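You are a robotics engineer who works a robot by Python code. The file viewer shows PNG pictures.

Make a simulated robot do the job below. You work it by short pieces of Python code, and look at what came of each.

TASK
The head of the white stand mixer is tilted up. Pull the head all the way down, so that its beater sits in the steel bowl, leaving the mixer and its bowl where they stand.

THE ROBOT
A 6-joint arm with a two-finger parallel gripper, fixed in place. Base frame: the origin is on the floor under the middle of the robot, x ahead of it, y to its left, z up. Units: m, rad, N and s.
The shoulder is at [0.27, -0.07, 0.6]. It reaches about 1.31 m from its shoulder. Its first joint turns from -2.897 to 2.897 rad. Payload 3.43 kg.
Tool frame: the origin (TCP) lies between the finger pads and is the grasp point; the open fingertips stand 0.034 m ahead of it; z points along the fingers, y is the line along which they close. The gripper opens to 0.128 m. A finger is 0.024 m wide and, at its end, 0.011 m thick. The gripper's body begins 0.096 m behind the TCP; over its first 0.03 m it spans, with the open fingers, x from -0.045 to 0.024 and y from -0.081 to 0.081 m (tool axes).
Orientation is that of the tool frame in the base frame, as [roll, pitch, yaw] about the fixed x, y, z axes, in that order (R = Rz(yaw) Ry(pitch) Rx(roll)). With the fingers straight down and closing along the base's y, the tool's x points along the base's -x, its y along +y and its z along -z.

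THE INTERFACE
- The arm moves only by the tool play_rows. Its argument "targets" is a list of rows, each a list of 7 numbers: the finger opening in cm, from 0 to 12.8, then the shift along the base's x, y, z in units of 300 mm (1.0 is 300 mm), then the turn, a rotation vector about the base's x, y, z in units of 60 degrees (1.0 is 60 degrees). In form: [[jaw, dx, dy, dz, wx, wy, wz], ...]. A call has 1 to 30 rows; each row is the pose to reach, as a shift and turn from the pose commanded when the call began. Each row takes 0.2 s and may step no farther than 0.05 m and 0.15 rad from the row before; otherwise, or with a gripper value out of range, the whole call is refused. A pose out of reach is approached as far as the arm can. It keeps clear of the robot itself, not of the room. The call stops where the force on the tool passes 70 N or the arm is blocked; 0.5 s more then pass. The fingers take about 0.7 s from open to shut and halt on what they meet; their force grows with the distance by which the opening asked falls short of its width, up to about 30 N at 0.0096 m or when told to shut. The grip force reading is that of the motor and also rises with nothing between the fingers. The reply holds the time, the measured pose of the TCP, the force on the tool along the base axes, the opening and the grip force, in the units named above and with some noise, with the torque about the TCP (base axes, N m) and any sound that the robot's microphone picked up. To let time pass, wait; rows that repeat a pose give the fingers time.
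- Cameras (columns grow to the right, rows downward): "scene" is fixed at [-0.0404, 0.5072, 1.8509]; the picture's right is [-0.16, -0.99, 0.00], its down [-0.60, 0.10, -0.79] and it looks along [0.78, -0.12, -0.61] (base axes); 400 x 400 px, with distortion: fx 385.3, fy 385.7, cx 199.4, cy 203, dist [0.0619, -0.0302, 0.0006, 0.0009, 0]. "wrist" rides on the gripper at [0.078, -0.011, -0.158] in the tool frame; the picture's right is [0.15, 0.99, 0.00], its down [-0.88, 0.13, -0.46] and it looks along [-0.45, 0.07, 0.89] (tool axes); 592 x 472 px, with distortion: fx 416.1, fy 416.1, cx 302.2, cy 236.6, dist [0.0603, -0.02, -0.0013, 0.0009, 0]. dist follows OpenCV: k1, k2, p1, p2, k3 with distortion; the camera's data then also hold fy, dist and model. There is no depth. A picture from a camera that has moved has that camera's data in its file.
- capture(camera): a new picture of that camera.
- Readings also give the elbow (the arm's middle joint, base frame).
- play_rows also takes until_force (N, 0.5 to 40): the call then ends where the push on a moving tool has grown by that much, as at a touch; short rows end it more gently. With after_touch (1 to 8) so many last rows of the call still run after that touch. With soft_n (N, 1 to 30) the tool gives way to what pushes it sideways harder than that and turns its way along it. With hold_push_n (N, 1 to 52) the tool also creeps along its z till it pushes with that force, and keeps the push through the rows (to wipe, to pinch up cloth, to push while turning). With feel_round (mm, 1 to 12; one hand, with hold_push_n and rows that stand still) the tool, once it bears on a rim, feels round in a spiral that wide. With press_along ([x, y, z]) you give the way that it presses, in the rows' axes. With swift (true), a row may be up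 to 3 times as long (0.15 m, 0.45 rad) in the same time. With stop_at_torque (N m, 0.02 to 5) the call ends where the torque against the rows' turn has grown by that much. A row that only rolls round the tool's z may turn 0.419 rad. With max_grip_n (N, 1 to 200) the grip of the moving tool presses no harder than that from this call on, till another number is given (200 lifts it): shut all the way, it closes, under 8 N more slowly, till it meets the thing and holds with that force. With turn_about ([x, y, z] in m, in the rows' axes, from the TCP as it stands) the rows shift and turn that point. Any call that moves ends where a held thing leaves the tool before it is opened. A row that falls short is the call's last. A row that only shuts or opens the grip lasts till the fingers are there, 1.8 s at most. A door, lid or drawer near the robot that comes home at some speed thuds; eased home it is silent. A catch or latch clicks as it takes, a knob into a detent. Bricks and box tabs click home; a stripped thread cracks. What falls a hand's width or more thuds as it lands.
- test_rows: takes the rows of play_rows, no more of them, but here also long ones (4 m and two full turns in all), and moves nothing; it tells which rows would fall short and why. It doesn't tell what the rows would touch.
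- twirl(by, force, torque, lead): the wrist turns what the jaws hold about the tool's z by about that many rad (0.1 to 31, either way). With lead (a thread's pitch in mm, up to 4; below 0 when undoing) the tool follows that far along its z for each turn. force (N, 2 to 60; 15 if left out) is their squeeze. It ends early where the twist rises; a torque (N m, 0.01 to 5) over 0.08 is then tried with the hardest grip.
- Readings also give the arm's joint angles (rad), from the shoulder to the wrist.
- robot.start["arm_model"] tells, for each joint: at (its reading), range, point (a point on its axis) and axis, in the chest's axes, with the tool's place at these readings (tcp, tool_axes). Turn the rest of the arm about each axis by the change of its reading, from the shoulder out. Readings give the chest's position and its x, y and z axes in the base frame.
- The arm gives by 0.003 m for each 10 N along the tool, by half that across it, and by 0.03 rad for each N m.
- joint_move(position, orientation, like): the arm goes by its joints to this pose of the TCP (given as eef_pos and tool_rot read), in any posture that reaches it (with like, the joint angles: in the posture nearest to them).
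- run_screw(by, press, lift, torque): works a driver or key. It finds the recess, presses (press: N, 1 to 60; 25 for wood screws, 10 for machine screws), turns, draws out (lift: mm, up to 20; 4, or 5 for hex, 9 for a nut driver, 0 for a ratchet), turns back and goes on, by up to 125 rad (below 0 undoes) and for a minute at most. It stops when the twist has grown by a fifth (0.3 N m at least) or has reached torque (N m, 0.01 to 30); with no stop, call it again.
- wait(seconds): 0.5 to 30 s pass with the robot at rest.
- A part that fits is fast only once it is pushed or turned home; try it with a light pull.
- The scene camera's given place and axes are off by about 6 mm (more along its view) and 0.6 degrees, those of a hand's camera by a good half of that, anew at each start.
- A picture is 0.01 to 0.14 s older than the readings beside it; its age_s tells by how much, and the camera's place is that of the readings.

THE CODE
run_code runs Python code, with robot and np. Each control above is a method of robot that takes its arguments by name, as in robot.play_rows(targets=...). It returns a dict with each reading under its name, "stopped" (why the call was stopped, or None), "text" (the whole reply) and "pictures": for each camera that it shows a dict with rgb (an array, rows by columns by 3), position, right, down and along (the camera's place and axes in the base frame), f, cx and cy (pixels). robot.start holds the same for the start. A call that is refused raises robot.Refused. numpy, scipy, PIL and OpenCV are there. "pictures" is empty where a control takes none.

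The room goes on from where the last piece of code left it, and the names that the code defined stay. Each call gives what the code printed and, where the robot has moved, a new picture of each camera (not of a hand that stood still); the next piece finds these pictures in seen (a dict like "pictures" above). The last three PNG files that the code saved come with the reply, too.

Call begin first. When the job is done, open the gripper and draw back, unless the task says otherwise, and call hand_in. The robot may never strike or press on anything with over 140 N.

Request:
begin()

```text
The code runs in /workdir/runs/start0.
clock: 0.0
eef_pos: [0.8143, -0.1633, 0.9278]
tool_rot: [3.14, 0.001, -3.14]
force: [-0.4, 0.2, -0.6]
ft_torque: [-0.02, -0.01, -0.01]
opening: 0.1281
grasp_force: 0.1
joint angles: [0.169, 0.028, 0.0, 1.616, 0.0, 1.496, -0.169]
elbow: [0.33, -0.0801, 1.1697]
chest position: [0.2712, 0.0007, 0.5992]
chest axes: [[1.0, 0.0, -0.0016], [0.0, 1.0, 0.0009], [0.0016, -0.0009, 1.0]]
at 0 s; pictures: scene, wrist
```

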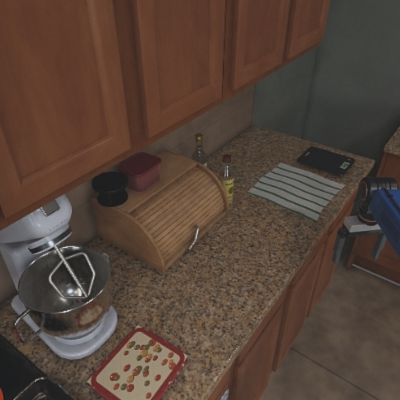

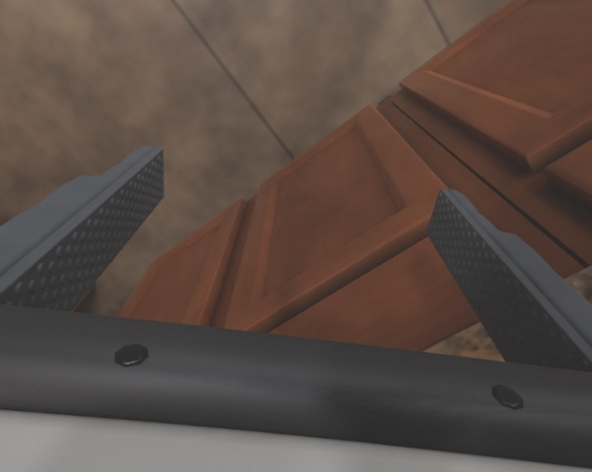

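```python
import numpy as np, cv2
from PIL import Image
s=robot.start
for k,v in s.items():
    if k!='pictures': print(k,v)
for c,p in s['pictures'].items():
    print(c,{k:v for k,v in p.items() if k!='rgb'})
im=Image.fromarray(s['pictures']['scene']['rgb'])
im.resize((1200,1200),Image.LANCZOS).save('a.png')
im.crop((0,170,160,400)).resize((800,1150),Image.LANCZOS).save('b.png')
```

```text
stopped None
text clock: 0.0
eef_pos: [0.8143, -0.1633, 0.9278]
tool_rot: [3.14, 0.001, -3.14]
force: [-0.4, 0.2, -0.6]
ft_torque: [-0.02, -0.01, -0.01]
opening: 0.1281
grasp_force: 0.1
joint angles: [0.169, 0.028, 0.0, 1.616, 0.0, 1.496, -0.169]
elbow: [0.33, -0.0801, 1.1697]
chest position: [0.2712, 0.0007, 0.5992]
chest axes: [[1.0, 0.0, -0.0016], [0.0, 1.0, 0.0009], [0.0016, -0.0009, 1.0]]
clock 0.0
eef_pos [0.8143, -0.1633, 0.9278]
tool_rot [3.14, 0.001, -3.14]
force [-0.4, 0.2, -0.6]
ft_torque [-0.02, -0.01, -0.01]
opening 0.1281
grasp_force 0.1
joint angles [0.169, 0.028, 0.0, 1.616, 0.0, 1.496, -0.169]
elbow [0.33, -0.0801, 1.1697]
chest position [0.2712, 0.0007, 0.5992]
chest axes [[1.0, 0.0, -0.0016], [0.0, 1.0, 0.0009], [0.0016, -0.0009, 1.0]]
arm_model {'at': [0.16877, 0.02827, 0.0, 1.61548, 0.00035, 1.49645, -0.16877], 'range': [[-2.86234, 2.86234], [-1.46608, 2.05949], [0.0, 0.0], [0.03491, 2.56563], [-2.86234, 2.86234], [-2.00713, 2.00713], [-3.00197, 3.00197]], 'point': [[-0.0007, -0.0696, -0.1633], [-0.0009, -0.0695, 0.0017], [0.0036, -0.0701, 0.1733], [0.0584, -0.0792, 0.5727], [0.215, -0.1059, 0.6063], [0.541, -0.1614, 0.5827], [0.5412, -0.1615, 0.5127]], 'axis': [[0.0016, -0.0009, -1.0], [0.168, 0.9858, -0.0006], [0.0, 0.0, 0.0], [0.168, 0.9858, -0.0006], [0.9833, -0.1676, -0.0714], [0.168, 0.9858, -0.0003], [0.0029, -0.0008, -1.0]], 'slides': [False, False, False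, False, False, False, False], 'tcp': [0.5417, -0.1616, 0.3317], 'tool_axes': [[-1.0, 0.0, -0.0029], [0.0, 1.0, -0.0008], [0.0029, -0.0008, -1.0]]}
scene {'position': array([-0.0404,  0.5072,  1.8509]), 'right': array([-0.1565, -0.9877,  0.    ]), 'down': array([-0.6   ,  0.0951, -0.7943]), 'along': array([ 0.7845, -0.1243, -0.6075]), 'f': 385.3, 'cx': 199.4, 'cy': 203.0, 'fy': 385.7, 'dist': array([ 0.0619, -0.0302,  0.0006,  0.0009,  0.    ]), 'model': 'radial', 'age_s': 0.053}
wrist {'position': array([ 0.7362, -0.1758,  1.0839]), 'right': array([-1.465e-01,  9.892e-01,  5.000e-04]), 'down': array([0.8802, 0.1301, 0.4563]), 'along': array([ 0.4513,  0.0673, -0.8899]), 'f': 416.1, 'cx': 302.2, 'cy': 236.6, 'fy': 416.1, 'dist': array([ 0.0603, -0.02  , -0.0013,  0.0009,  0.    ]), 'model': 'radial', 'age_s': 0.024}
at 0 s; pictures: a.png, b.png
```

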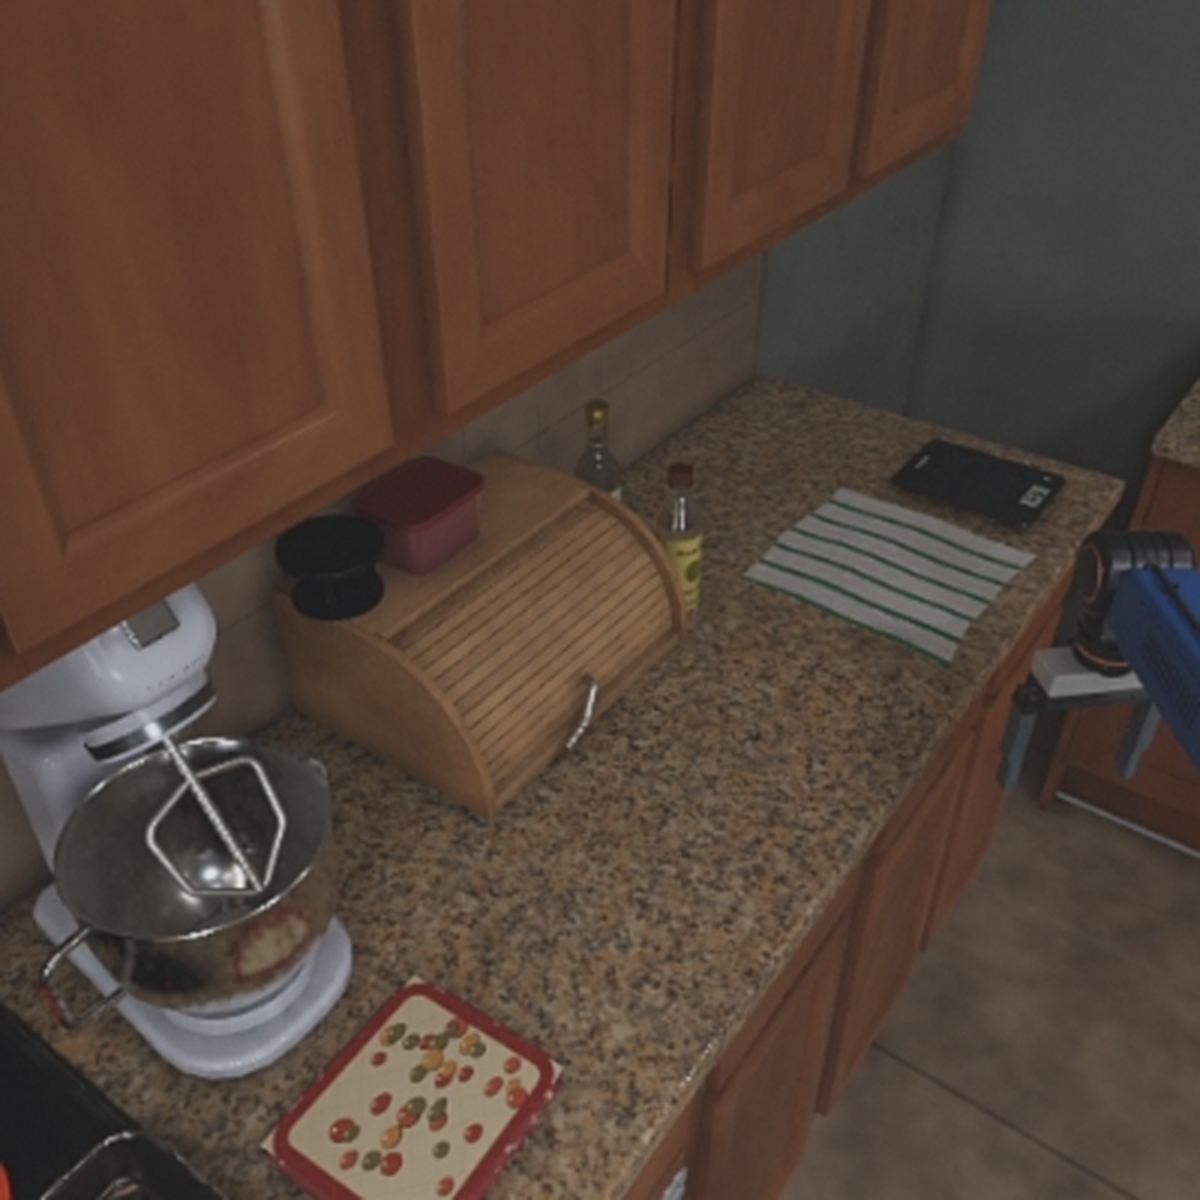

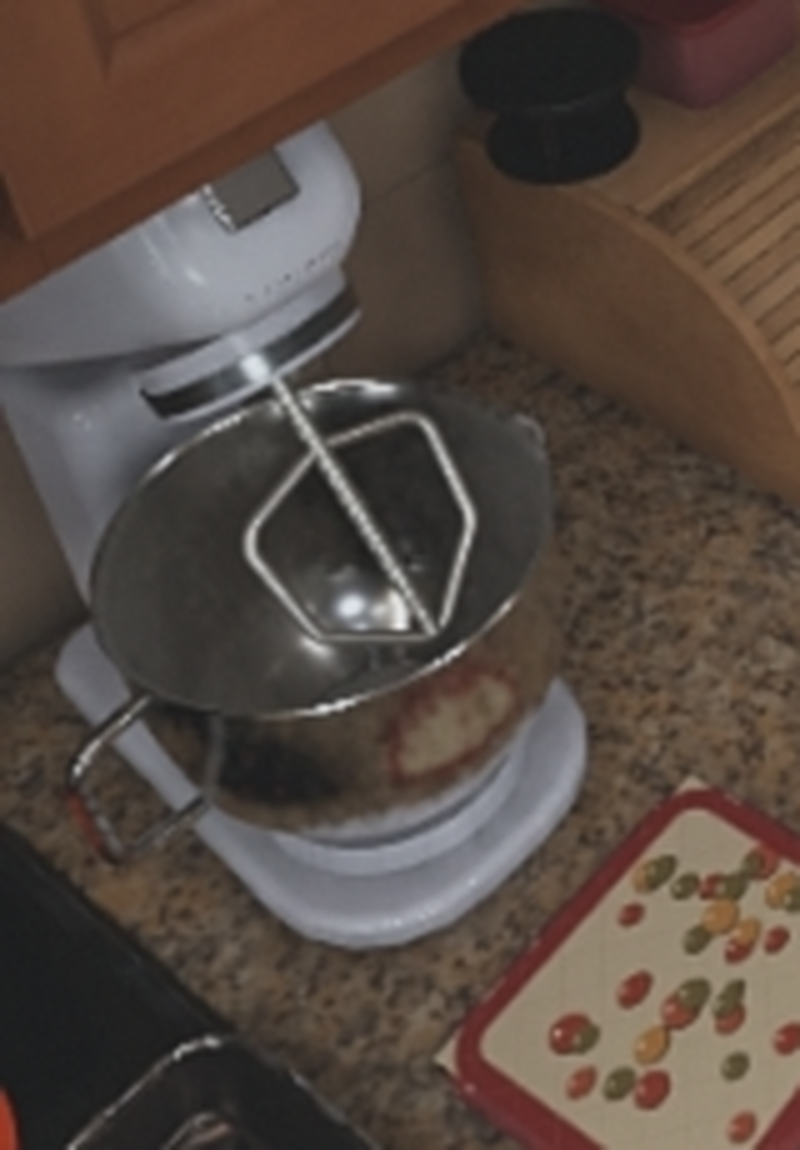

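```python
from scipy.spatial.transform import Rotation as Rot
def ray(p,u,v):
    K=np.array([[p['f'],0,p['cx']],[0,p.get('fy',p['f']),p['cy']],[0,0,1]])
    xy=cv2.undistortPoints(np.array([[[u,v]]],float),K,np.array(p['dist']))[0,0]
    d=xy[0]*np.array(p['right'])+xy[1]*np.array(p['down'])+np.array(p['along'])
    return np.array(p['position']),d/np.linalg.norm(d)
def onz(p,u,v,z):
    o,d=ray(p,u,v); return o+d*(z-o[2])/d[2]
def proj(p,P):
    P=np.atleast_2d(P)-np.array(p['position'])
    R=np.array([p['right'],p['down'],p['along']])
    K=np.array([[p['f'],0,p['cx']],[0,p.get('fy',p['f']),p['cy']],[0,0,1]])
    return cv2.projectPoints((P@R.T).astype(float),np.zeros(3),np.zeros(3),K,np.array(p['dist']))[0][:,0]
def tri(obs):
    A=np.zeros((3,3));b=np.zeros(3)
    for p,u,v in obs:
        o,d=ray(p,u,v);M=np.eye(3)-np.outer(d,d);A+=M;b+=M@o
    X=np.linalg.solve(A,b)
    return X,[np.round(proj(p,X)[0]-[u,v],1) for p,u,v in obs]
sc=s['pictures']['scene']; S0=sc; W0=s['pictures']['wrist']
np.set_printoptions(precision=4,suppress=True)
for z in (0.85,0.9):
  print(z)
  for n,(u,v) in dict(cfar=(1123,482),cnear=(600,1200),cmid=(860,860),back=(762,378),back2=(0,915),back3=(290,715),mixfront=(220,1078),mixr=(350,970),mixl=(35,915),bread=(492,815)).items():
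    print(n,onz(sc,u/3,v/3,z))
for z in (1.3,1.35,1.4):
  print(z,[onz(sc,u/3,v/3,z) for u,v in [(20,650),(392,445),(447,412),(965,130)]])
print(proj(sc,s['eef_pos'])*3)
```

```text
0.85
cfar [ 1.4562 -0.6013  0.85  ]
cnear [0.4388 0.43   0.85  ]
cmid [0.7566 0.0881 0.85  ]
back [ 1.9232 -0.1222  0.85  ]
back2 [0.8304 1.0035 0.85  ]
back3 [1.0951 0.7231 0.85  ]
mixfront [0.6039 0.7589 0.85  ]
mixr [0.7012 0.6428 0.85  ]
mixl [0.8243 0.9678 0.85  ]
bread [0.8853 0.4847 0.85  ]
0.9
cfar [ 1.3814 -0.5459  0.9   ]
cnear [0.4148 0.4338 0.9   ]
cmid [0.7167 0.1091 0.9   ]
back [ 1.8251 -0.0907  0.9   ]
back2 [0.7869 0.9787 0.9   ]
back3 [1.0384 0.7123 0.9   ]
mixfront [0.5717 0.7463 0.9   ]
mixr [0.6642 0.6361 0.9   ]
mixl [0.7811 0.9448 0.9   ]
bread [0.8391 0.4858 0.9   ]
1.3 [array([0.689 , 0.8257, 1.3   ]), array([0.9577, 0.5495, 1.3   ]), array([1.0168, 0.4938, 1.3   ]), array([ 1.867 , -0.4107,  1.3   ])]
1.35 [array([0.6228, 0.7968, 1.35  ]), array([0.8671, 0.5457, 1.35  ]), array([0.9208, 0.495 , 1.35  ]), array([ 1.6939, -0.3274,  1.35  ])]
1.4 [array([0.5566, 0.7679, 1.4   ]), array([0.7765, 0.5418, 1.4   ]), array([0.8249, 0.4962, 1.4   ]), array([ 1.5207, -0.2441,  1.4   ])]
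[[1068.0871  748.4768]]
at 0 s; pictures: none, as the robot has not moved
```

```python
N=np.array([0.712,0.702,0]);N/=np.linalg.norm(N);T=np.array([N[1],-N[0],0]);Z=np.array([0,0,1.])
def W(n,t,z): return n*N+t*T+z*Z
def L(P): P=np.asarray(P); return np.array([P@N,P@T,P@Z]).T
cur=dict(p=np.array(s['eef_pos']),R=Rot.from_euler('xyz',s['tool_rot']),jaw=12.8)
last=s
def orient(yaw,pitch,roll):
    # yaw: deg left of N; pitch: deg down; roll 0 => tool x down (camera beneath)
    y,p_=np.radians(yaw),np.radians(pitch)
    h=np.cos(y)*N-np.sin(y)*T
    z=np.cos(p_)*h-np.sin(p_)*Z; x=-np.sin(p_)*h-np.cos(p_)*Z
    return Rot.from_matrix(np.array([x,np.cross(z,x),z]).T)*Rot.from_rotvec([0,0,np.radians(roll)])
def mkrows(way,step=0.035,rstep=0.12,jaw=None):
    jaw=cur['jaw'] if jaw is None else jaw
    out=[];p0,R0=cur['p'],cur['R']
    for p1,R1 in way:
        rv=(R1*R0.inv()).as_rotvec()
        k=max(1,int(np.ceil(max(np.linalg.norm(p1-p0)/step,np.linalg.norm(rv)/rstep))))
        for i in range(1,k+1):
            out.append((p0+(p1-p0)*i/k,Rot.from_rotvec(rv*i/k)*R0,jaw))
        p0,R0=p1,R1
    return out
def torows(ps):
    return [[float(j),*map(float,(p-cur['p'])/0.3),*map(float,(R*cur['R'].inv()).as_rotvec()/np.radians(60))] for p,R,j in ps]
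def show(r):
    print('L',L(r['eef_pos']),'F',L(r['force']),'tq',r['ft_torque'],'open',r['opening'],'gf',r['grasp_force'],'stop',r['stopped'])
    print('  q',r['joint angles'],'elbowL',L(r['elbow']))
def go(way,step=0.035,rstep=0.12,jaw=None,verbose=False,**kw):
    global last
    ps=mkrows(way,step,rstep,jaw)
    while ps:
        ch,ps=ps[:30],ps[30:]
        r=robot.play_rows(targets=torows(ch),**kw); last=r
        cur['jaw']=ch[-1][2]
        if verbose or r['stopped']: print(r['text'])
        show(r)
        err=np.linalg.norm(np.array(r['eef_pos'])-ch[-1][0])
        if r['stopped'] or err>0.015:
            cur['p']=np.array(r['eef_pos']);cur['R']=Rot.from_euler('xyz',r['tool_rot']); print('ended early, err',err); return r
        cur['p'],cur['R']=ch[-1][0],ch[-1][1]
    return r
def test(way):
    ps=[(p,R,cur['jaw']) for p,R in way]
    r=robot.test_rows(targets=torows(ps)); print(r['text'])
print(L(cur['p']))
way=[(W(0.42,0.62,1.15),cur['R']),(W(0.5,0.3,1.25),orient(-20,55,0)),(W(0.58,-0.03,1.27),orient(0,25,0))]
test(way)
```

```text
[0.4652 0.688  0.9278]
every row is in reach
at 0 s; pictures: scene, wrist
```

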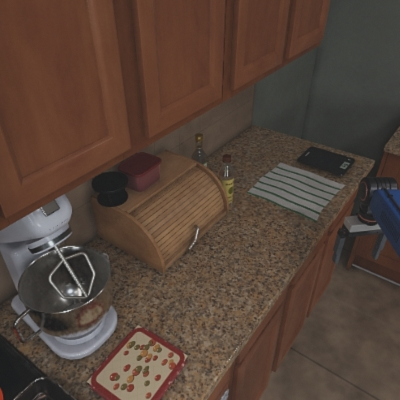

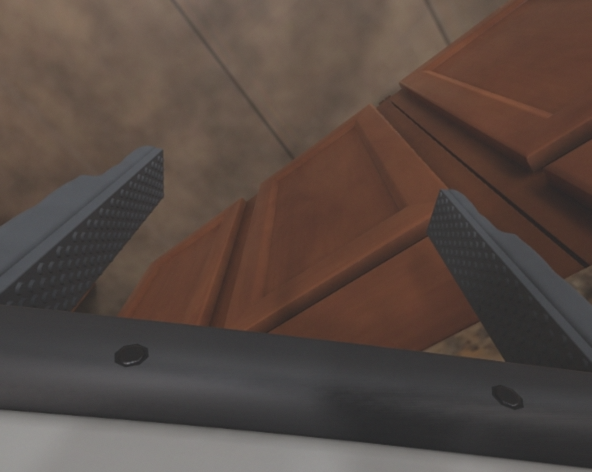

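```python
r=go([way[0],(W(0.5,0.3,1.25),orient(25,30,0))])
```

```text
L [0.5014 0.2979 1.2509] F [ 1.342  -0.2216  0.3   ] tq [-0.01, 0.03, -0.01] open 0.1281 gf 0.2 stop None
  q [-0.026, -0.447, 0.0, 1.593, 0.941, 1.482, -1.009] elbowL [-0.0074  0.098   1.1345]
at 5 s; pictures: scene, wrist
```

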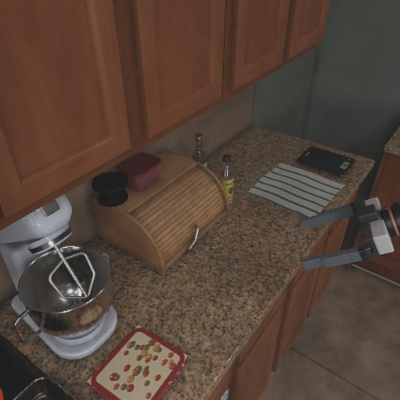

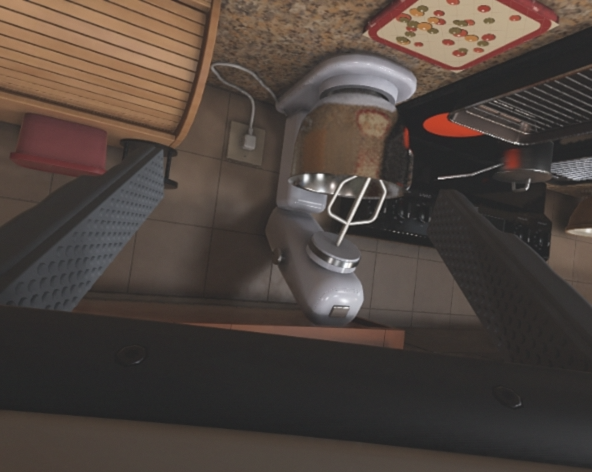

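```python
V={}
V[1]=seen['wrist']
def crop(p,box,k,name,flip=False,grid=None,gain=1.0):
    from PIL import ImageDraw
    a=p['rgb'] if isinstance(p,dict) else p
    a=np.clip(255*(a/255.)**(1/gain),0,255).astype(np.uint8)
    im=Image.fromarray(a).crop(box); im=im.resize((im.width*k,im.height*k),Image.BICUBIC)
    if flip: im=im.rotate(180)
    if grid:
        d=ImageDraw.Draw(im)
        for u in range((box[0]//grid+1)*grid,box[2],grid):
            x=(u+0.5-box[0])*k
            if flip:x=im.width-x
            d.line([(x,0),(x,8)],fill='yellow');d.text((x+2,8),str(u),fill='yellow')
        for v in range((box[1]//grid+1)*grid,box[3],grid):
            y=(v+0.5-box[1])*k
            if flip:y=im.height-y
            d.line([(0,y),(8,y)],fill='yellow');d.text((10,y-5),str(v),fill='yellow')
    im.save(name)
crop(V[1],(220,40,440,360),4,'a.png',True,20,1.3)
r=go([(W(0.62,-0.05,1.28),orient(0,25,0))])
```

```text
L [ 0.6188 -0.0522  1.2811] F [ 0.4935 -0.2156  0.4   ] tq [-0.01, 0.02, -0.02] open 0.1281 gf 0.0 stop None
  q [-1.648, -0.175, 0.0, 1.374, -0.852, 1.171, 0.885] elbowL [0.1111 0.2823 1.1713]
at 9 s; pictures: scene, wrist, a.png
```

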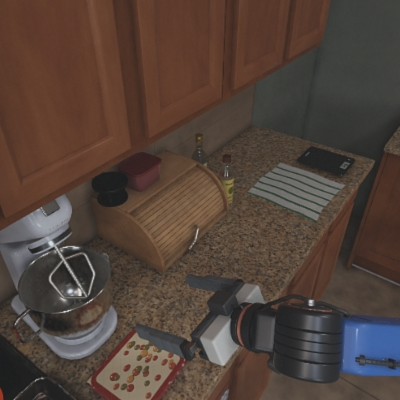

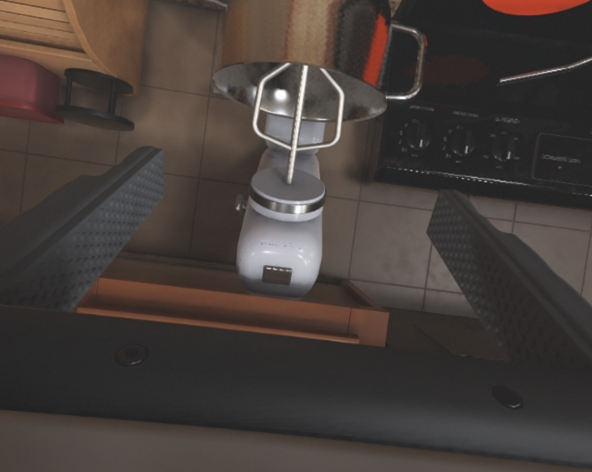

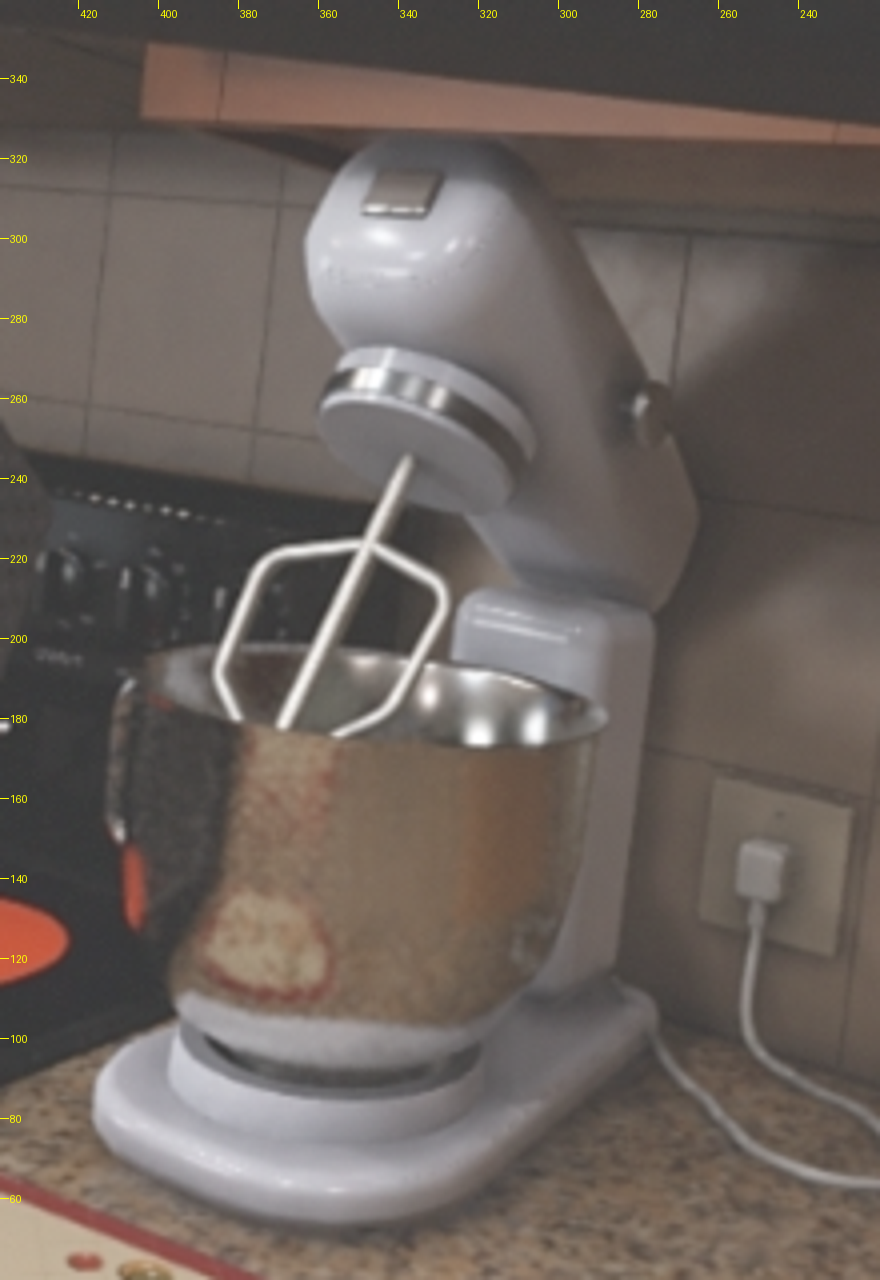

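```python
V[2]=seen['wrist']
crop(V[2],(190,30,410,360),4,'a.png',True,20,1.3)
crop(S0,(0,180,130,370),6,'b.png',False,10,1.2)
for k in V: print(k,L(V[k]['position']),L(V[k]['along']))
```

```text
1 [0.3444 0.3851 1.2614] [ 0.8751 -0.4812 -0.0525]
2 [ 0.4417 -0.0415  1.2786] [ 0.9974 -0.0654  0.0287]
at 9 s; pictures: a.png, b.png
```

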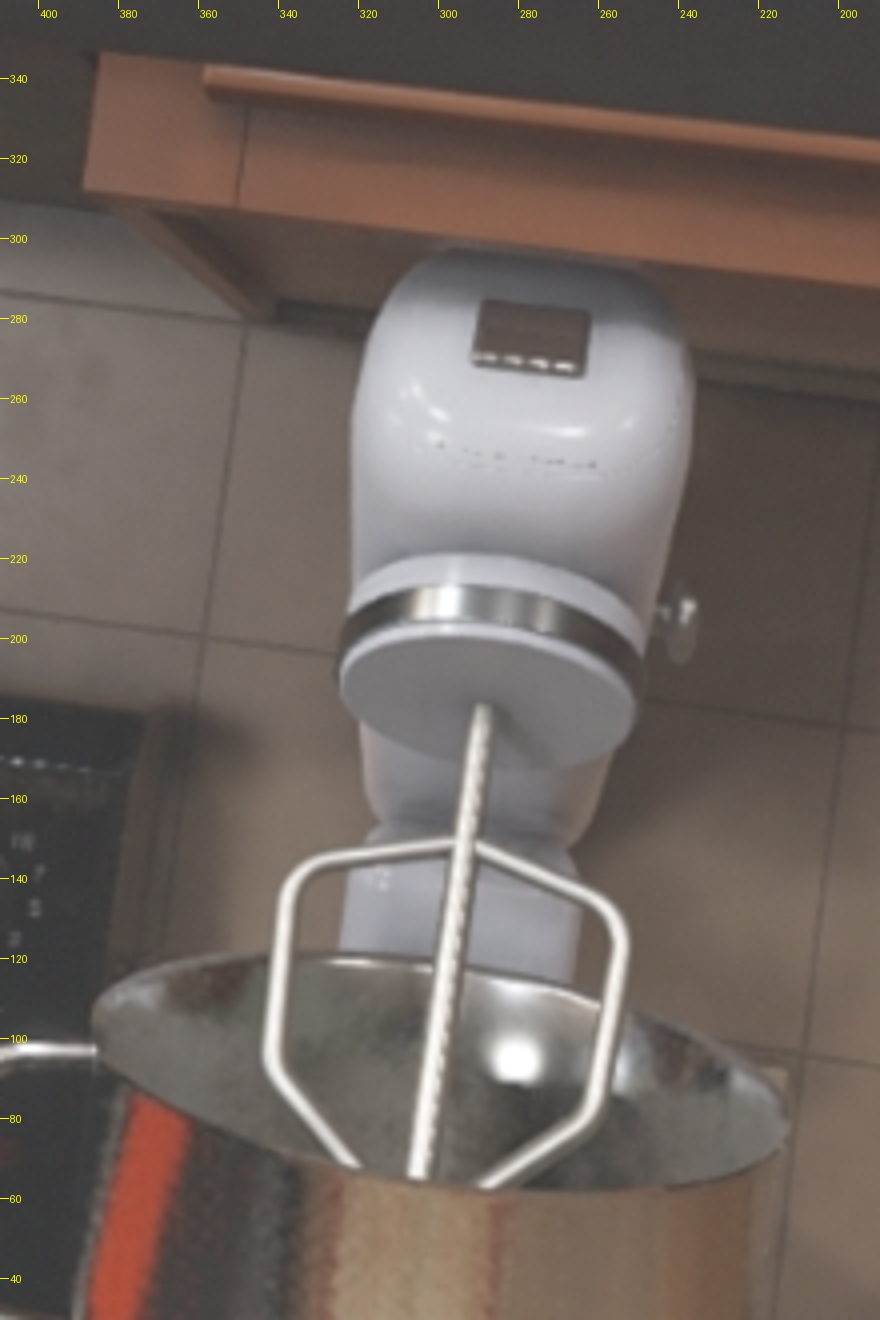

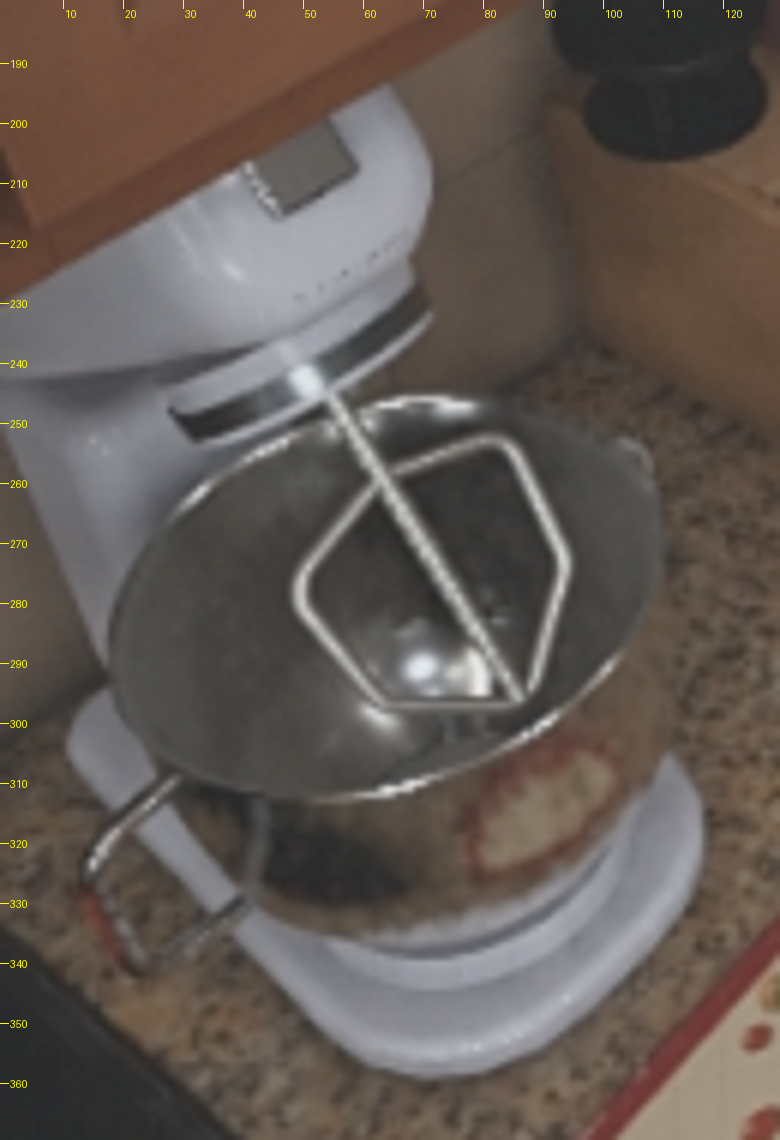

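```python
def f1(x,y): return (V[1],440-x/4-0.5,360-y/4-0.5)
def f2(x,y): return (V[2],410-x/4-0.5,360-y/4-0.5)
def f0(x,y): return (S0,x/6-0.5,180+y/6-0.5)
pts=dict(
 plateBL=[f1(362,214),f2(472,366),f0(283,217)],
 plateBR=[f1(430,217),f2(584,377),f0(358,168)],
 plateTL=[f1(378,170),f2(482,299)],
 plateTR=[f1(444,172),f2(591,311)],
 shaft=[f1(410,457),f2(484,706)],
 cross=[f1(368,546),f2(465,846),f0(382,478)],
 bL1=[f1(268,558),f2(300,872),f0(298,590)],
 bR1=[f1(442,592),f2(617,920),f0(502,440)],
 bL2=[f1(218,676),f2(272,1065),f0(382,704)],
 bR2=[f1(390,712),f2(596,1115),f0(567,565)],
 knob=[f1(655,412),f2(682,622)],
 cab=[f1(141,118),f2(83,189)],
 cabback=[f1(141,118),f2(83,189)],
)
for k,o in pts.items():
    X,e=tri(o); print(k,L(X),e)
    if len(o)==3:
        X,e=tri(o[:2]); print('    wrist only',L(X),e)
```

```text
plateBL [ 0.9624 -0.0688  1.3345] [array([ 0.5, -0.9]), array([1. , 0.2]), array([ 0.5, -1. ])]
    wrist only [ 0.9617 -0.0675  1.3352] [array([ 0.1, -0.5]), array([-0.1,  0.6])]
plateBR [ 0.965  -0.0343  1.3352] [array([ 0.8, -1. ]), array([ 1.6, -0.3]), array([ 0.8, -1.7])]
    wrist only [ 0.9641 -0.0323  1.3363] [array([ 0.1, -0.4]), array([-0.1,  0.5])]
plateTL [ 0.9702 -0.0676  1.3572] [array([ 0. , -0.1]), array([-0. ,  0.1])]
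plateTR [ 0.9717 -0.0327  1.3579] [array([ 0.1, -0.2]), array([-0. ,  0.2])]
shaft [ 0.9972 -0.0503  1.2275] [array([ 0.2, -0.6]), array([-0.2,  0.8])]
cross [ 0.9765 -0.0533  1.1842] [array([ 0. , -1.1]), array([2.4, 0.7]), array([ 0.8, -1.1])]
    wrist only [ 0.971  -0.0501  1.1857] [array([ 0.2, -0.6]), array([-0.2,  0.8])]
bL1 [ 0.9673 -0.1032  1.1708] [array([ 0.3, -1.3]), array([2.1, 1. ]), array([ 0.7, -1.3])]
    wrist only [ 0.9627 -0.0997  1.1724] [array([ 0.3, -0.8]), array([-0.3,  1.2])]
bR1 [ 0.9667 -0.0041  1.1709] [array([-0.1, -1.2]), array([2.7, 1.3]), array([ 1. , -0.9])]
    wrist only [ 0.9602 -0.0009  1.1725] [array([ 0.3, -0.8]), array([-0.2,  1.1])]
bL2 [ 0.9384 -0.1     1.1193] [array([-0.2, -0.5]), array([2.1, 0.2]), array([ 0.6, -0.7])]
    wrist only [ 0.9337 -0.097   1.121 ] [array([ 0.1, -0.1]), array([-0. ,  0.1])]
bR2 [ 0.9373 -0.0059  1.1197] [array([ 0.6, -1.4]), array([3.5, 0.3]), array([ 1. , -1.8])]
    wrist only [ 0.9325 -0.0022  1.1224] [array([ 0.2, -0.5]), array([-0.2,  0.8])]
knob [1.1063 0.021  1.2617] [array([ 0.2, -1. ]), array([-0.2,  1.2])]
cab [ 0.9501 -0.1943  1.3729] [array([ 0. , -0.2]), array([0. , 0.3])]
cabback [ 0.9501 -0.1943  1.3729] [array([ 0. , -0.2]), array([0. , 0.3])]
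at 9 s; pictures: none, as the robot has not moved
```

```python
w=[(W(0.70,0.10,1.26),orient(25,25,0)),(W(0.82,0.17,1.25),orient(48,27,0))]
test(w)
r=go(w)
V[3]=robot.capture(camera='wrist')['pictures']['wrist']
crop(V[3],(150,0,450,360),3,'a.png',True,20,1.4)
```

```text
every row is in reach
L [0.8207 0.1692 1.25  ] F [-0.353   0.0732 -0.6   ] tq [0.01, 0.0, 0.02] open 0.1281 gf 0.1 stop None
  q [-0.6, 0.073, 0.0, 1.176, 0.92, 1.264, -1.009] elbowL [0.2278 0.2569 1.1711]
at 12 s; pictures: scene, wrist, a.png
```

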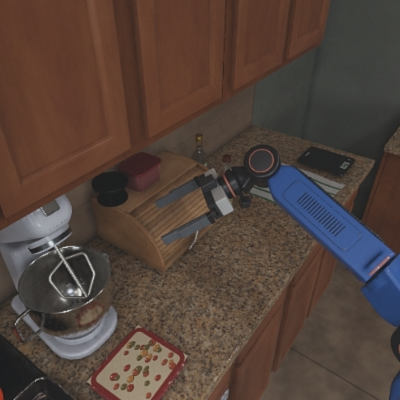

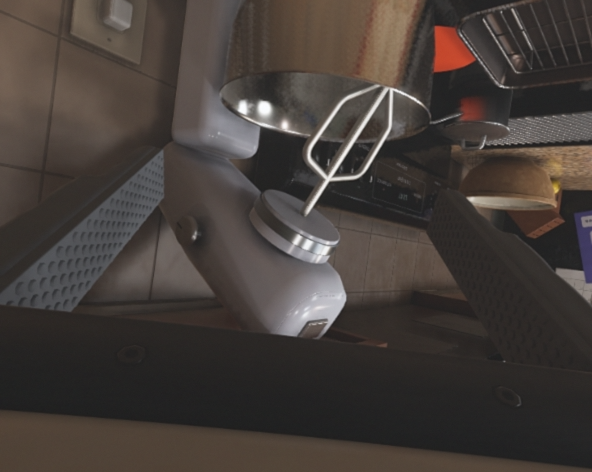

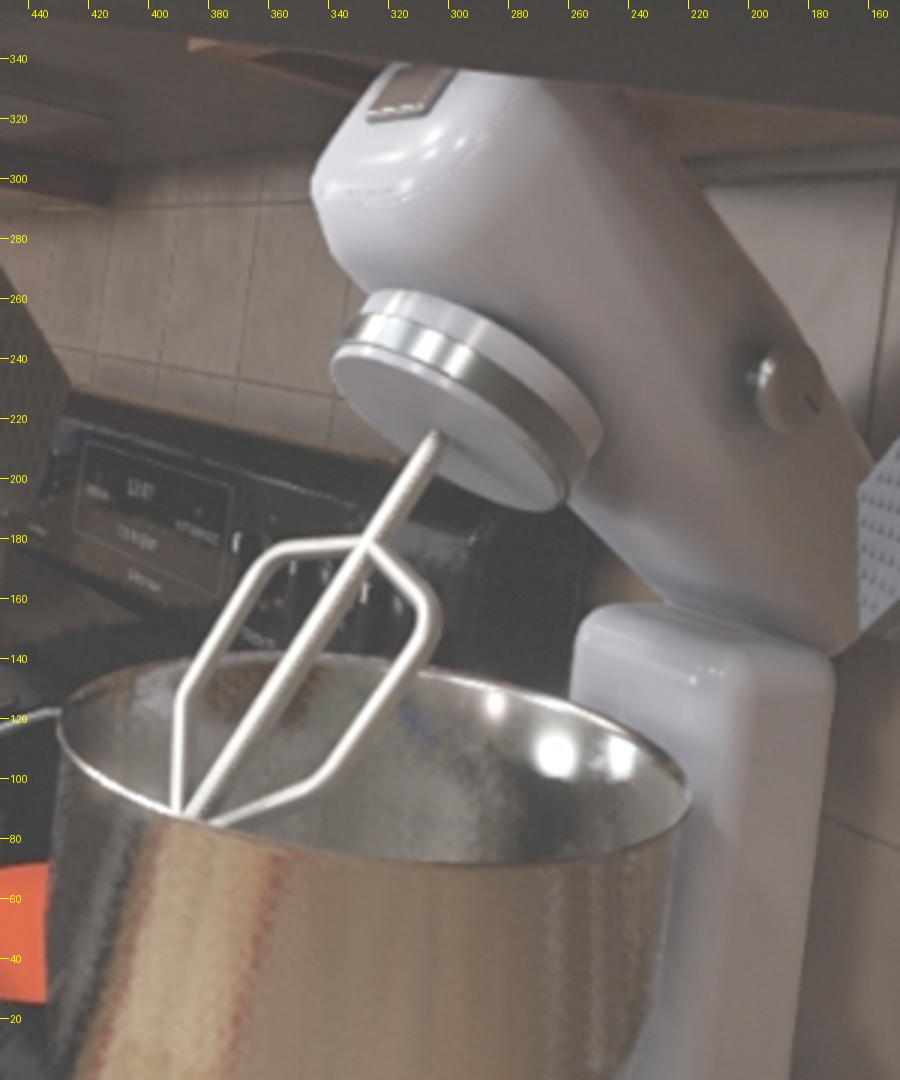

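```python
def f3(x,y): return (V[3],450-x/3-0.5,360-y/3-0.5)
add=dict(plateBL=f3(367,121),plateBR=f3(426,116),shaft=f3(438,434),cross=f3(366,543),bL1=f3(272,552),bR1=f3(433,615),bL2=f3(181,700),bR2=f3(316,787),knob=f3(788,388),cab=f3(188,50))
P3={}
for k,a in add.items():
    X,e=tri(pts[k][:2]+[a]); P3[k]=L(X); print(k,L(X),e)
def ont(o,t):
    o_,d=ray(*o); return L(o_+d*(t-o_@T)/(d@T))
def onn(o,n):
    o_,d=ray(*o); return L(o_+d*(n-o_@N)/(d@N))
print('ped back top right',ont(f3(835,660),-0.008),ont(f1(655,615),-0.008))
print('ped front top',ont(f3(740,660),-0.008),ont(f3(590,612),-0.092))
print('head under meets ped',ont(f3(668,603),-0.07),ont(f3(668,603),-0.05))
# bowl rim fit
from scipy.optimize import least_squares
rim=[f3(*a) for a in [(58,722),(100,780),(200,824),(400,862),(550,860),(660,835),(692,797),(640,738),(520,688),(420,672),(250,655),(130,675)]]+[f2(*a) for a in [(92,1025),(140,1095),(300,1158),(520,1190),(700,1184),(790,1125),(740,1070),(560,988),(380,960),(200,962)]]+[f1(*a) for a in [(606,716),(520,745),(380,740),(240,720),(145,665),(300,645),(480,670)]]
def res(x):
    return [np.linalg.norm(L(onz(*o,x[2]))[:2]-x[:2])-x[3] for o in rim]
f=least_squares(res,[1.0,-0.05,1.11,0.11]);print('rim',f.x,np.round(f.fun,3))
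disc=[f3(*a) for a in [(332,365),(345,405),(400,452),(480,495),(545,510),(560,485),(520,432),(450,378),(380,348)]]+[f2(*a) for a in [(341,685),(380,735),(450,760),(550,768),(620,745),(636,705),(590,655),(480,628),(390,638)]]+[f1(*a) for a in [(320,412),(345,462),(420,500),(490,514),(512,485),(470,432),(390,400)]]
def res2(x):
    c=W(*x[:3]);nn=W(np.sin(x[3]),0,np.cos(x[3]));out=[]
    for o in disc:
        o_,d=ray(*o);p=o_+d*((c-o_)@nn)/(d@nn);out.append(np.linalg.norm(p-c)-x[4])
    return out
f=least_squares(res2,[1.0,-0.05,1.227,0.52,0.05]);print('disc',f.x,np.degrees(f.x[3]),np.round(f.fun,3))
print('head width',onn(f2(352,420),1.0),onn(f2(696,400),1.0), onn(f2(352,420),0.99),onn(f2(696,400),0.99))
print('head top',onn(f2(540,250),1.0))
```

```text
plateBL [ 0.9575 -0.0666  1.3348] [array([ 1. , -0.4]), array([-0.7,  0.6]), array([-1. , -0.2])]
plateBR [ 0.9584 -0.0315  1.3351] [array([ 1.5, -0.5]), array([-0.7, -0. ]), array([-1.9,  0.9])]
shaft [ 0.9944 -0.0498  1.2273] [array([ 0.8, -0.7]), array([-0.5,  0.4]), array([-0.8,  0.6])]
cross [ 0.9683 -0.0495  1.186 ] [array([ 0.8, -0.5]), array([-0.5,  0.6]), array([-0.7, -0. ])]
bL1 [ 0.9607 -0.0991  1.1729] [array([ 0.7, -0.6]), array([-0.6,  1.2]), array([-0.4, -0.2])]
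bR1 [ 0.9616 -0.001   1.1723] [array([-0.1, -0.9]), array([-0. ,  1.1]), array([0.5, 0.2])]
bL2 [ 0.9297 -0.0957  1.1213] [array([ 1. , -0.2]), array([-0.7, -0.9]), array([-1.2,  1.2])]
bR2 [ 0.9279 -0.0014  1.1227] [array([ 1.4, -0.7]), array([-1. , -0.5]), array([-1.9,  1.9])]
knob [1.1017 0.0211 1.2611] [array([ 1.2, -1.1]), array([-0.5,  0.7]), array([-1.6,  0.9])]
cab [ 0.9446 -0.1917  1.3719] [array([ 1.1, -0.1]), array([-0.8,  0.2]), array([-0.9, -0.1])]
ped back top right [ 1.1953 -0.008   1.1466] [ 1.2004 -0.008   1.1498]
ped front top [ 1.1297 -0.008   1.1491] [ 1.1281 -0.092   1.1487]
head under meets ped [ 1.1549 -0.07    1.1576] [ 1.1313 -0.05    1.1625]
rim [ 0.9806 -0.0474  1.1187  0.1081] [-0.     0.002  0.003  0.004  0.002  0.003  0.003  0.     0.    -0.01
 -0.002 -0.005  0.003  0.006  0.004  0.     0.    -0.001 -0.007 -0.003
 -0.005  0.001  0.004 -0.002 -0.007 -0.006 -0.005  0.013  0.003]
disc [ 0.9911 -0.0467  1.2286  0.5753  0.0497] 32.96432923181539 [-0.003  0.007  0.007  0.001  0.     0.001  0.002  0.003 -0.     0.002
  0.003 -0.001 -0.002 -0.003 -0.003 -0.002 -0.003 -0.002 -0.004 -0.004
 -0.008 -0.     0.003  0.006 -0.001]
head width [ 1.     -0.1072  1.3152] [1.     0.0061 1.3366] [ 0.99   -0.1061  1.3146] [0.99   0.0053 1.3356]
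head top [ 1.     -0.0519  1.3802]
at 12 s; pictures: none, as the robot has not moved
```

```python
X,e=tri([f2(205,95),f0(33,228)]);print('door corner',L(X),e)
w=[(W(0.74,0.08,1.27),orient(20,20,0)),(W(0.76,-0.05,1.30),orient(0,10,0)),(W(0.85,-0.05,1.32),orient(0,10,0))]
test(w)
r=go(w)
V[4]=robot.capture(camera='wrist')['pictures']['wrist']
crop(V[4],(100,0,500,360),3,'a.png',True,20,1.4)
```

```text
door corner [ 0.9348 -0.1581  1.4016] [array([ 1.3, -0.5]), array([ 0.5, -0.8])]
every row is in reach
L [ 0.85   -0.0491  1.3195] F [-0.8495 -0.1354 -0.5   ] tq [0.03, 0.01, 0.02] open 0.1281 gf 0.0 stop None
  q [-1.342, 0.087, 0.0, 1.157, -0.89, 0.749, 0.843] elbowL [0.2211 0.1865 1.1651]
at 15 s; pictures: scene, wrist, a.png
```

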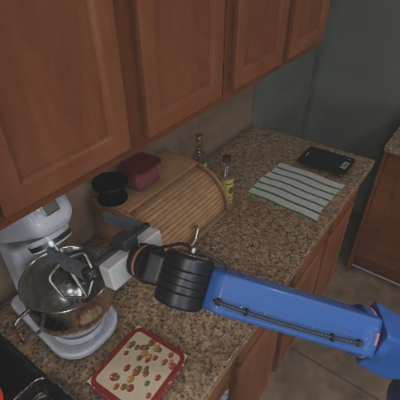

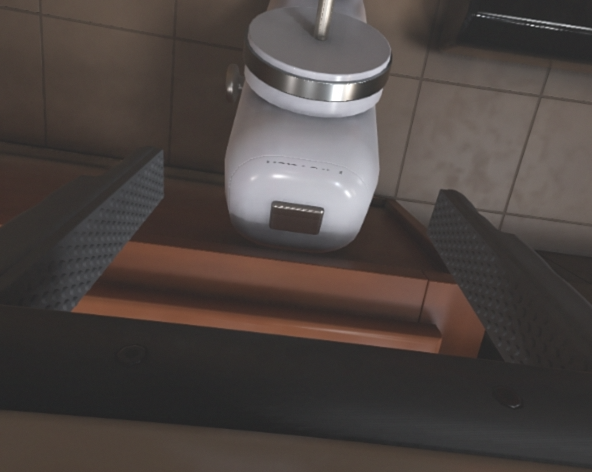

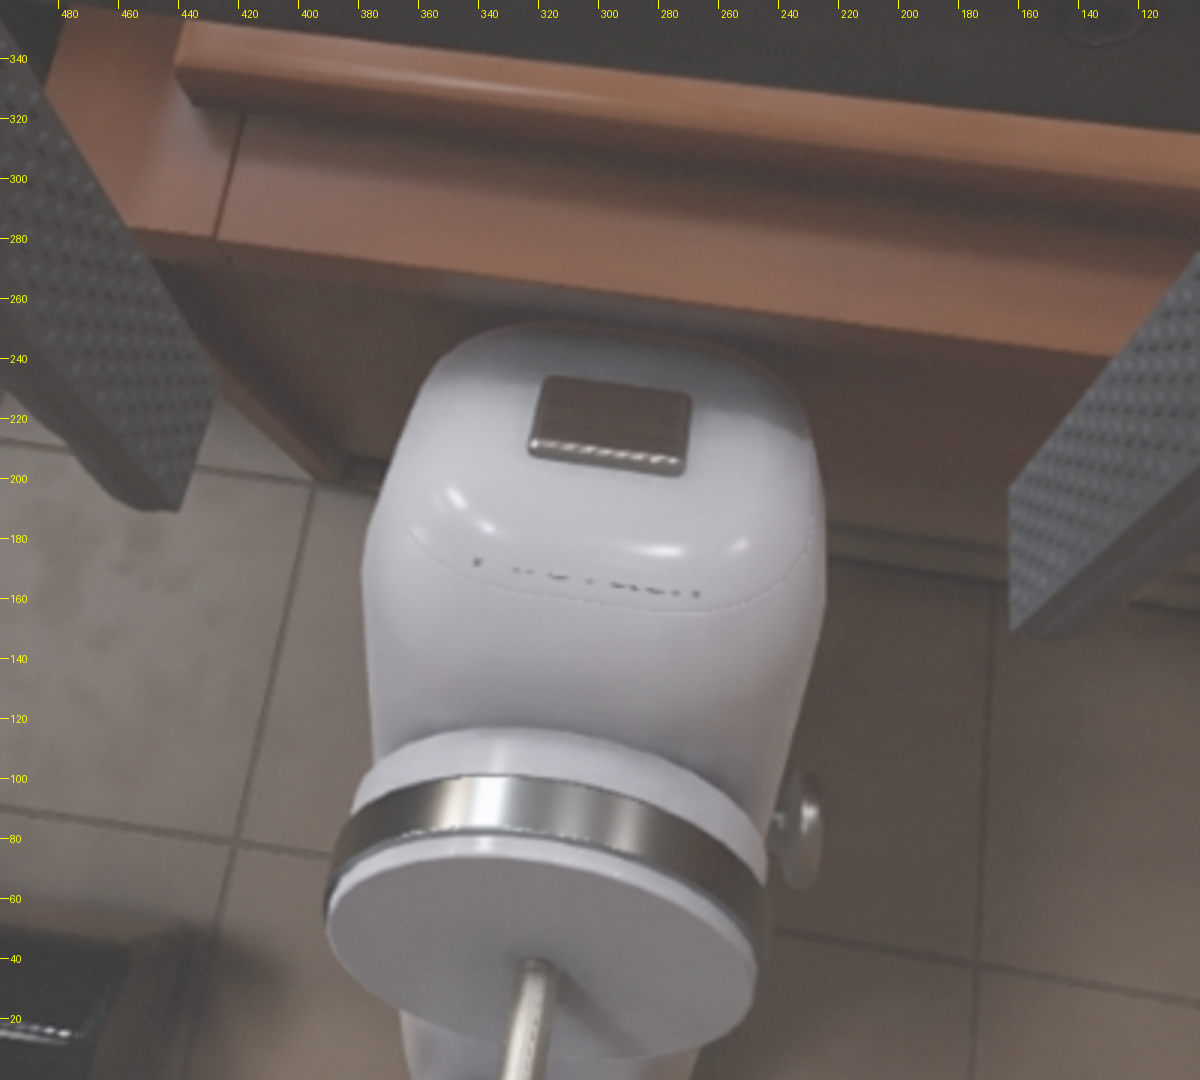

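```python
def f4(x,y): return (V[4],500-x/3-0.5,360-y/3-0.5)
add4=dict(plateBL=f4(528,457),plateBR=f4(684,477),shaft=f4(538,963),knob=f4(802,828))
for k,a in add4.items():
    X,e=tri(pts[k][:2]+[add[k],a]); print(k,L(X),e)
for k,a in dict(plateTL=f4(544,375),plateTR=f4(692,394)).items():
    X,e=tri(pts[k][:2]+[a]); print(k,L(X),e)
for n in (0.97,0.98,0.99): print(n,onn(f4(362,560),n),onn(f4(826,560),n))
print('tips',onn(f4(180,512),0.882),onn(f4(217,380),0.886),onn(f4(1012,630),0.882),onn(f4(1008,490),0.886))
# overlay of a head model
H=np.array([1.17,1.15]);th0=np.radians(32)
def hp(a,h,t=-0.0495,th=None):
    th=th0 if th is None else th
    return W(H[0]-(a*np.cos(th)-h*np.sin(th)),t,H[1]+a*np.sin(th)+h*np.cos(th))
from PIL import ImageDraw
def overlay(p,box,k,name,th=None):
    crop(p,box,k,name,True,None,1.4);im=Image.open(name);d=ImageDraw.Draw(im)
    def px(P): 
        uv=proj(p,np.array(P));return [(im.width-(u+0.5-box[0])*k,im.height-(v+0.5-box[1])*k) for u,v in uv]
    for a in (0.0,0.1,0.2,0.25):
        ph=np.linspace(0,2*np.pi,60);e=2/3.
        P=[hp(a,0.052+0.052*np.sign(np.sin(x))*abs(np.sin(x))**e,-0.0495+0.056*np.sign(np.cos(x))*abs(np.cos(x))**e,th) for x in ph]
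        d.line(px(P),fill='lime')
    for t in (-0.0495+0.056,-0.0495-0.056):
        x,y=px([hp(0.235,0.05,t,th)])[0];d.ellipse([x-4,y-4,x+4,y+4],outline='red')
    im.save(name)
overlay(V[3],(150,100,400,360),4,'a.png');overlay(V[1],(240,180,400,350),6,'b.png');overlay(V[4],(180,0,420,300),4,'c.png')
```

```text
plateBL [ 0.9583 -0.0672  1.3341] [array([ 1.1, -0.8]), array([-0.1,  0.1]), array([-1.3, -1. ]), array([-1.4,  3.3])]
plateBR [ 0.9589 -0.0317  1.3345] [array([ 1.5, -1. ]), array([-0.5, -0.6]), array([-2. ,  0.1]), array([-0.6,  3.2])]
shaft [ 0.9943 -0.05    1.2264] [array([ 1. , -1.1]), array([-0.2, -0.2]), array([-0.6, -0.1]), array([-1.2,  4. ])]
knob [1.1015 0.0212 1.2604] [array([ 1.3, -1.5]), array([-0.5,  0.2]), array([-1.4,  0.3]), array([-0.2,  2.5])]
plateTL [ 0.9716 -0.0682  1.3568] [array([-0.1, -0.5]), array([ 0.5, -0.3]), array([-0.7,  1.5])]
plateTR [ 0.9721 -0.0326  1.3573] [array([-0.1, -0.6]), array([-0.1, -0.4]), array([0.4, 1.9])]
0.97 [ 0.97   -0.1033  1.3048] [0.97   0.0032 1.3199]
0.98 [ 0.98   -0.1056  1.306 ] [0.98   0.0046 1.3216]
0.99 [ 0.99   -0.1079  1.3072] [0.99   0.006  1.3234]
tips [ 0.882  -0.1145  1.2977] [ 0.886  -0.1154  1.3217] [0.882  0.0204 1.2979] [0.886  0.02   1.3212]
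at 15 s; pictures: a.png, b.png, c.png
```

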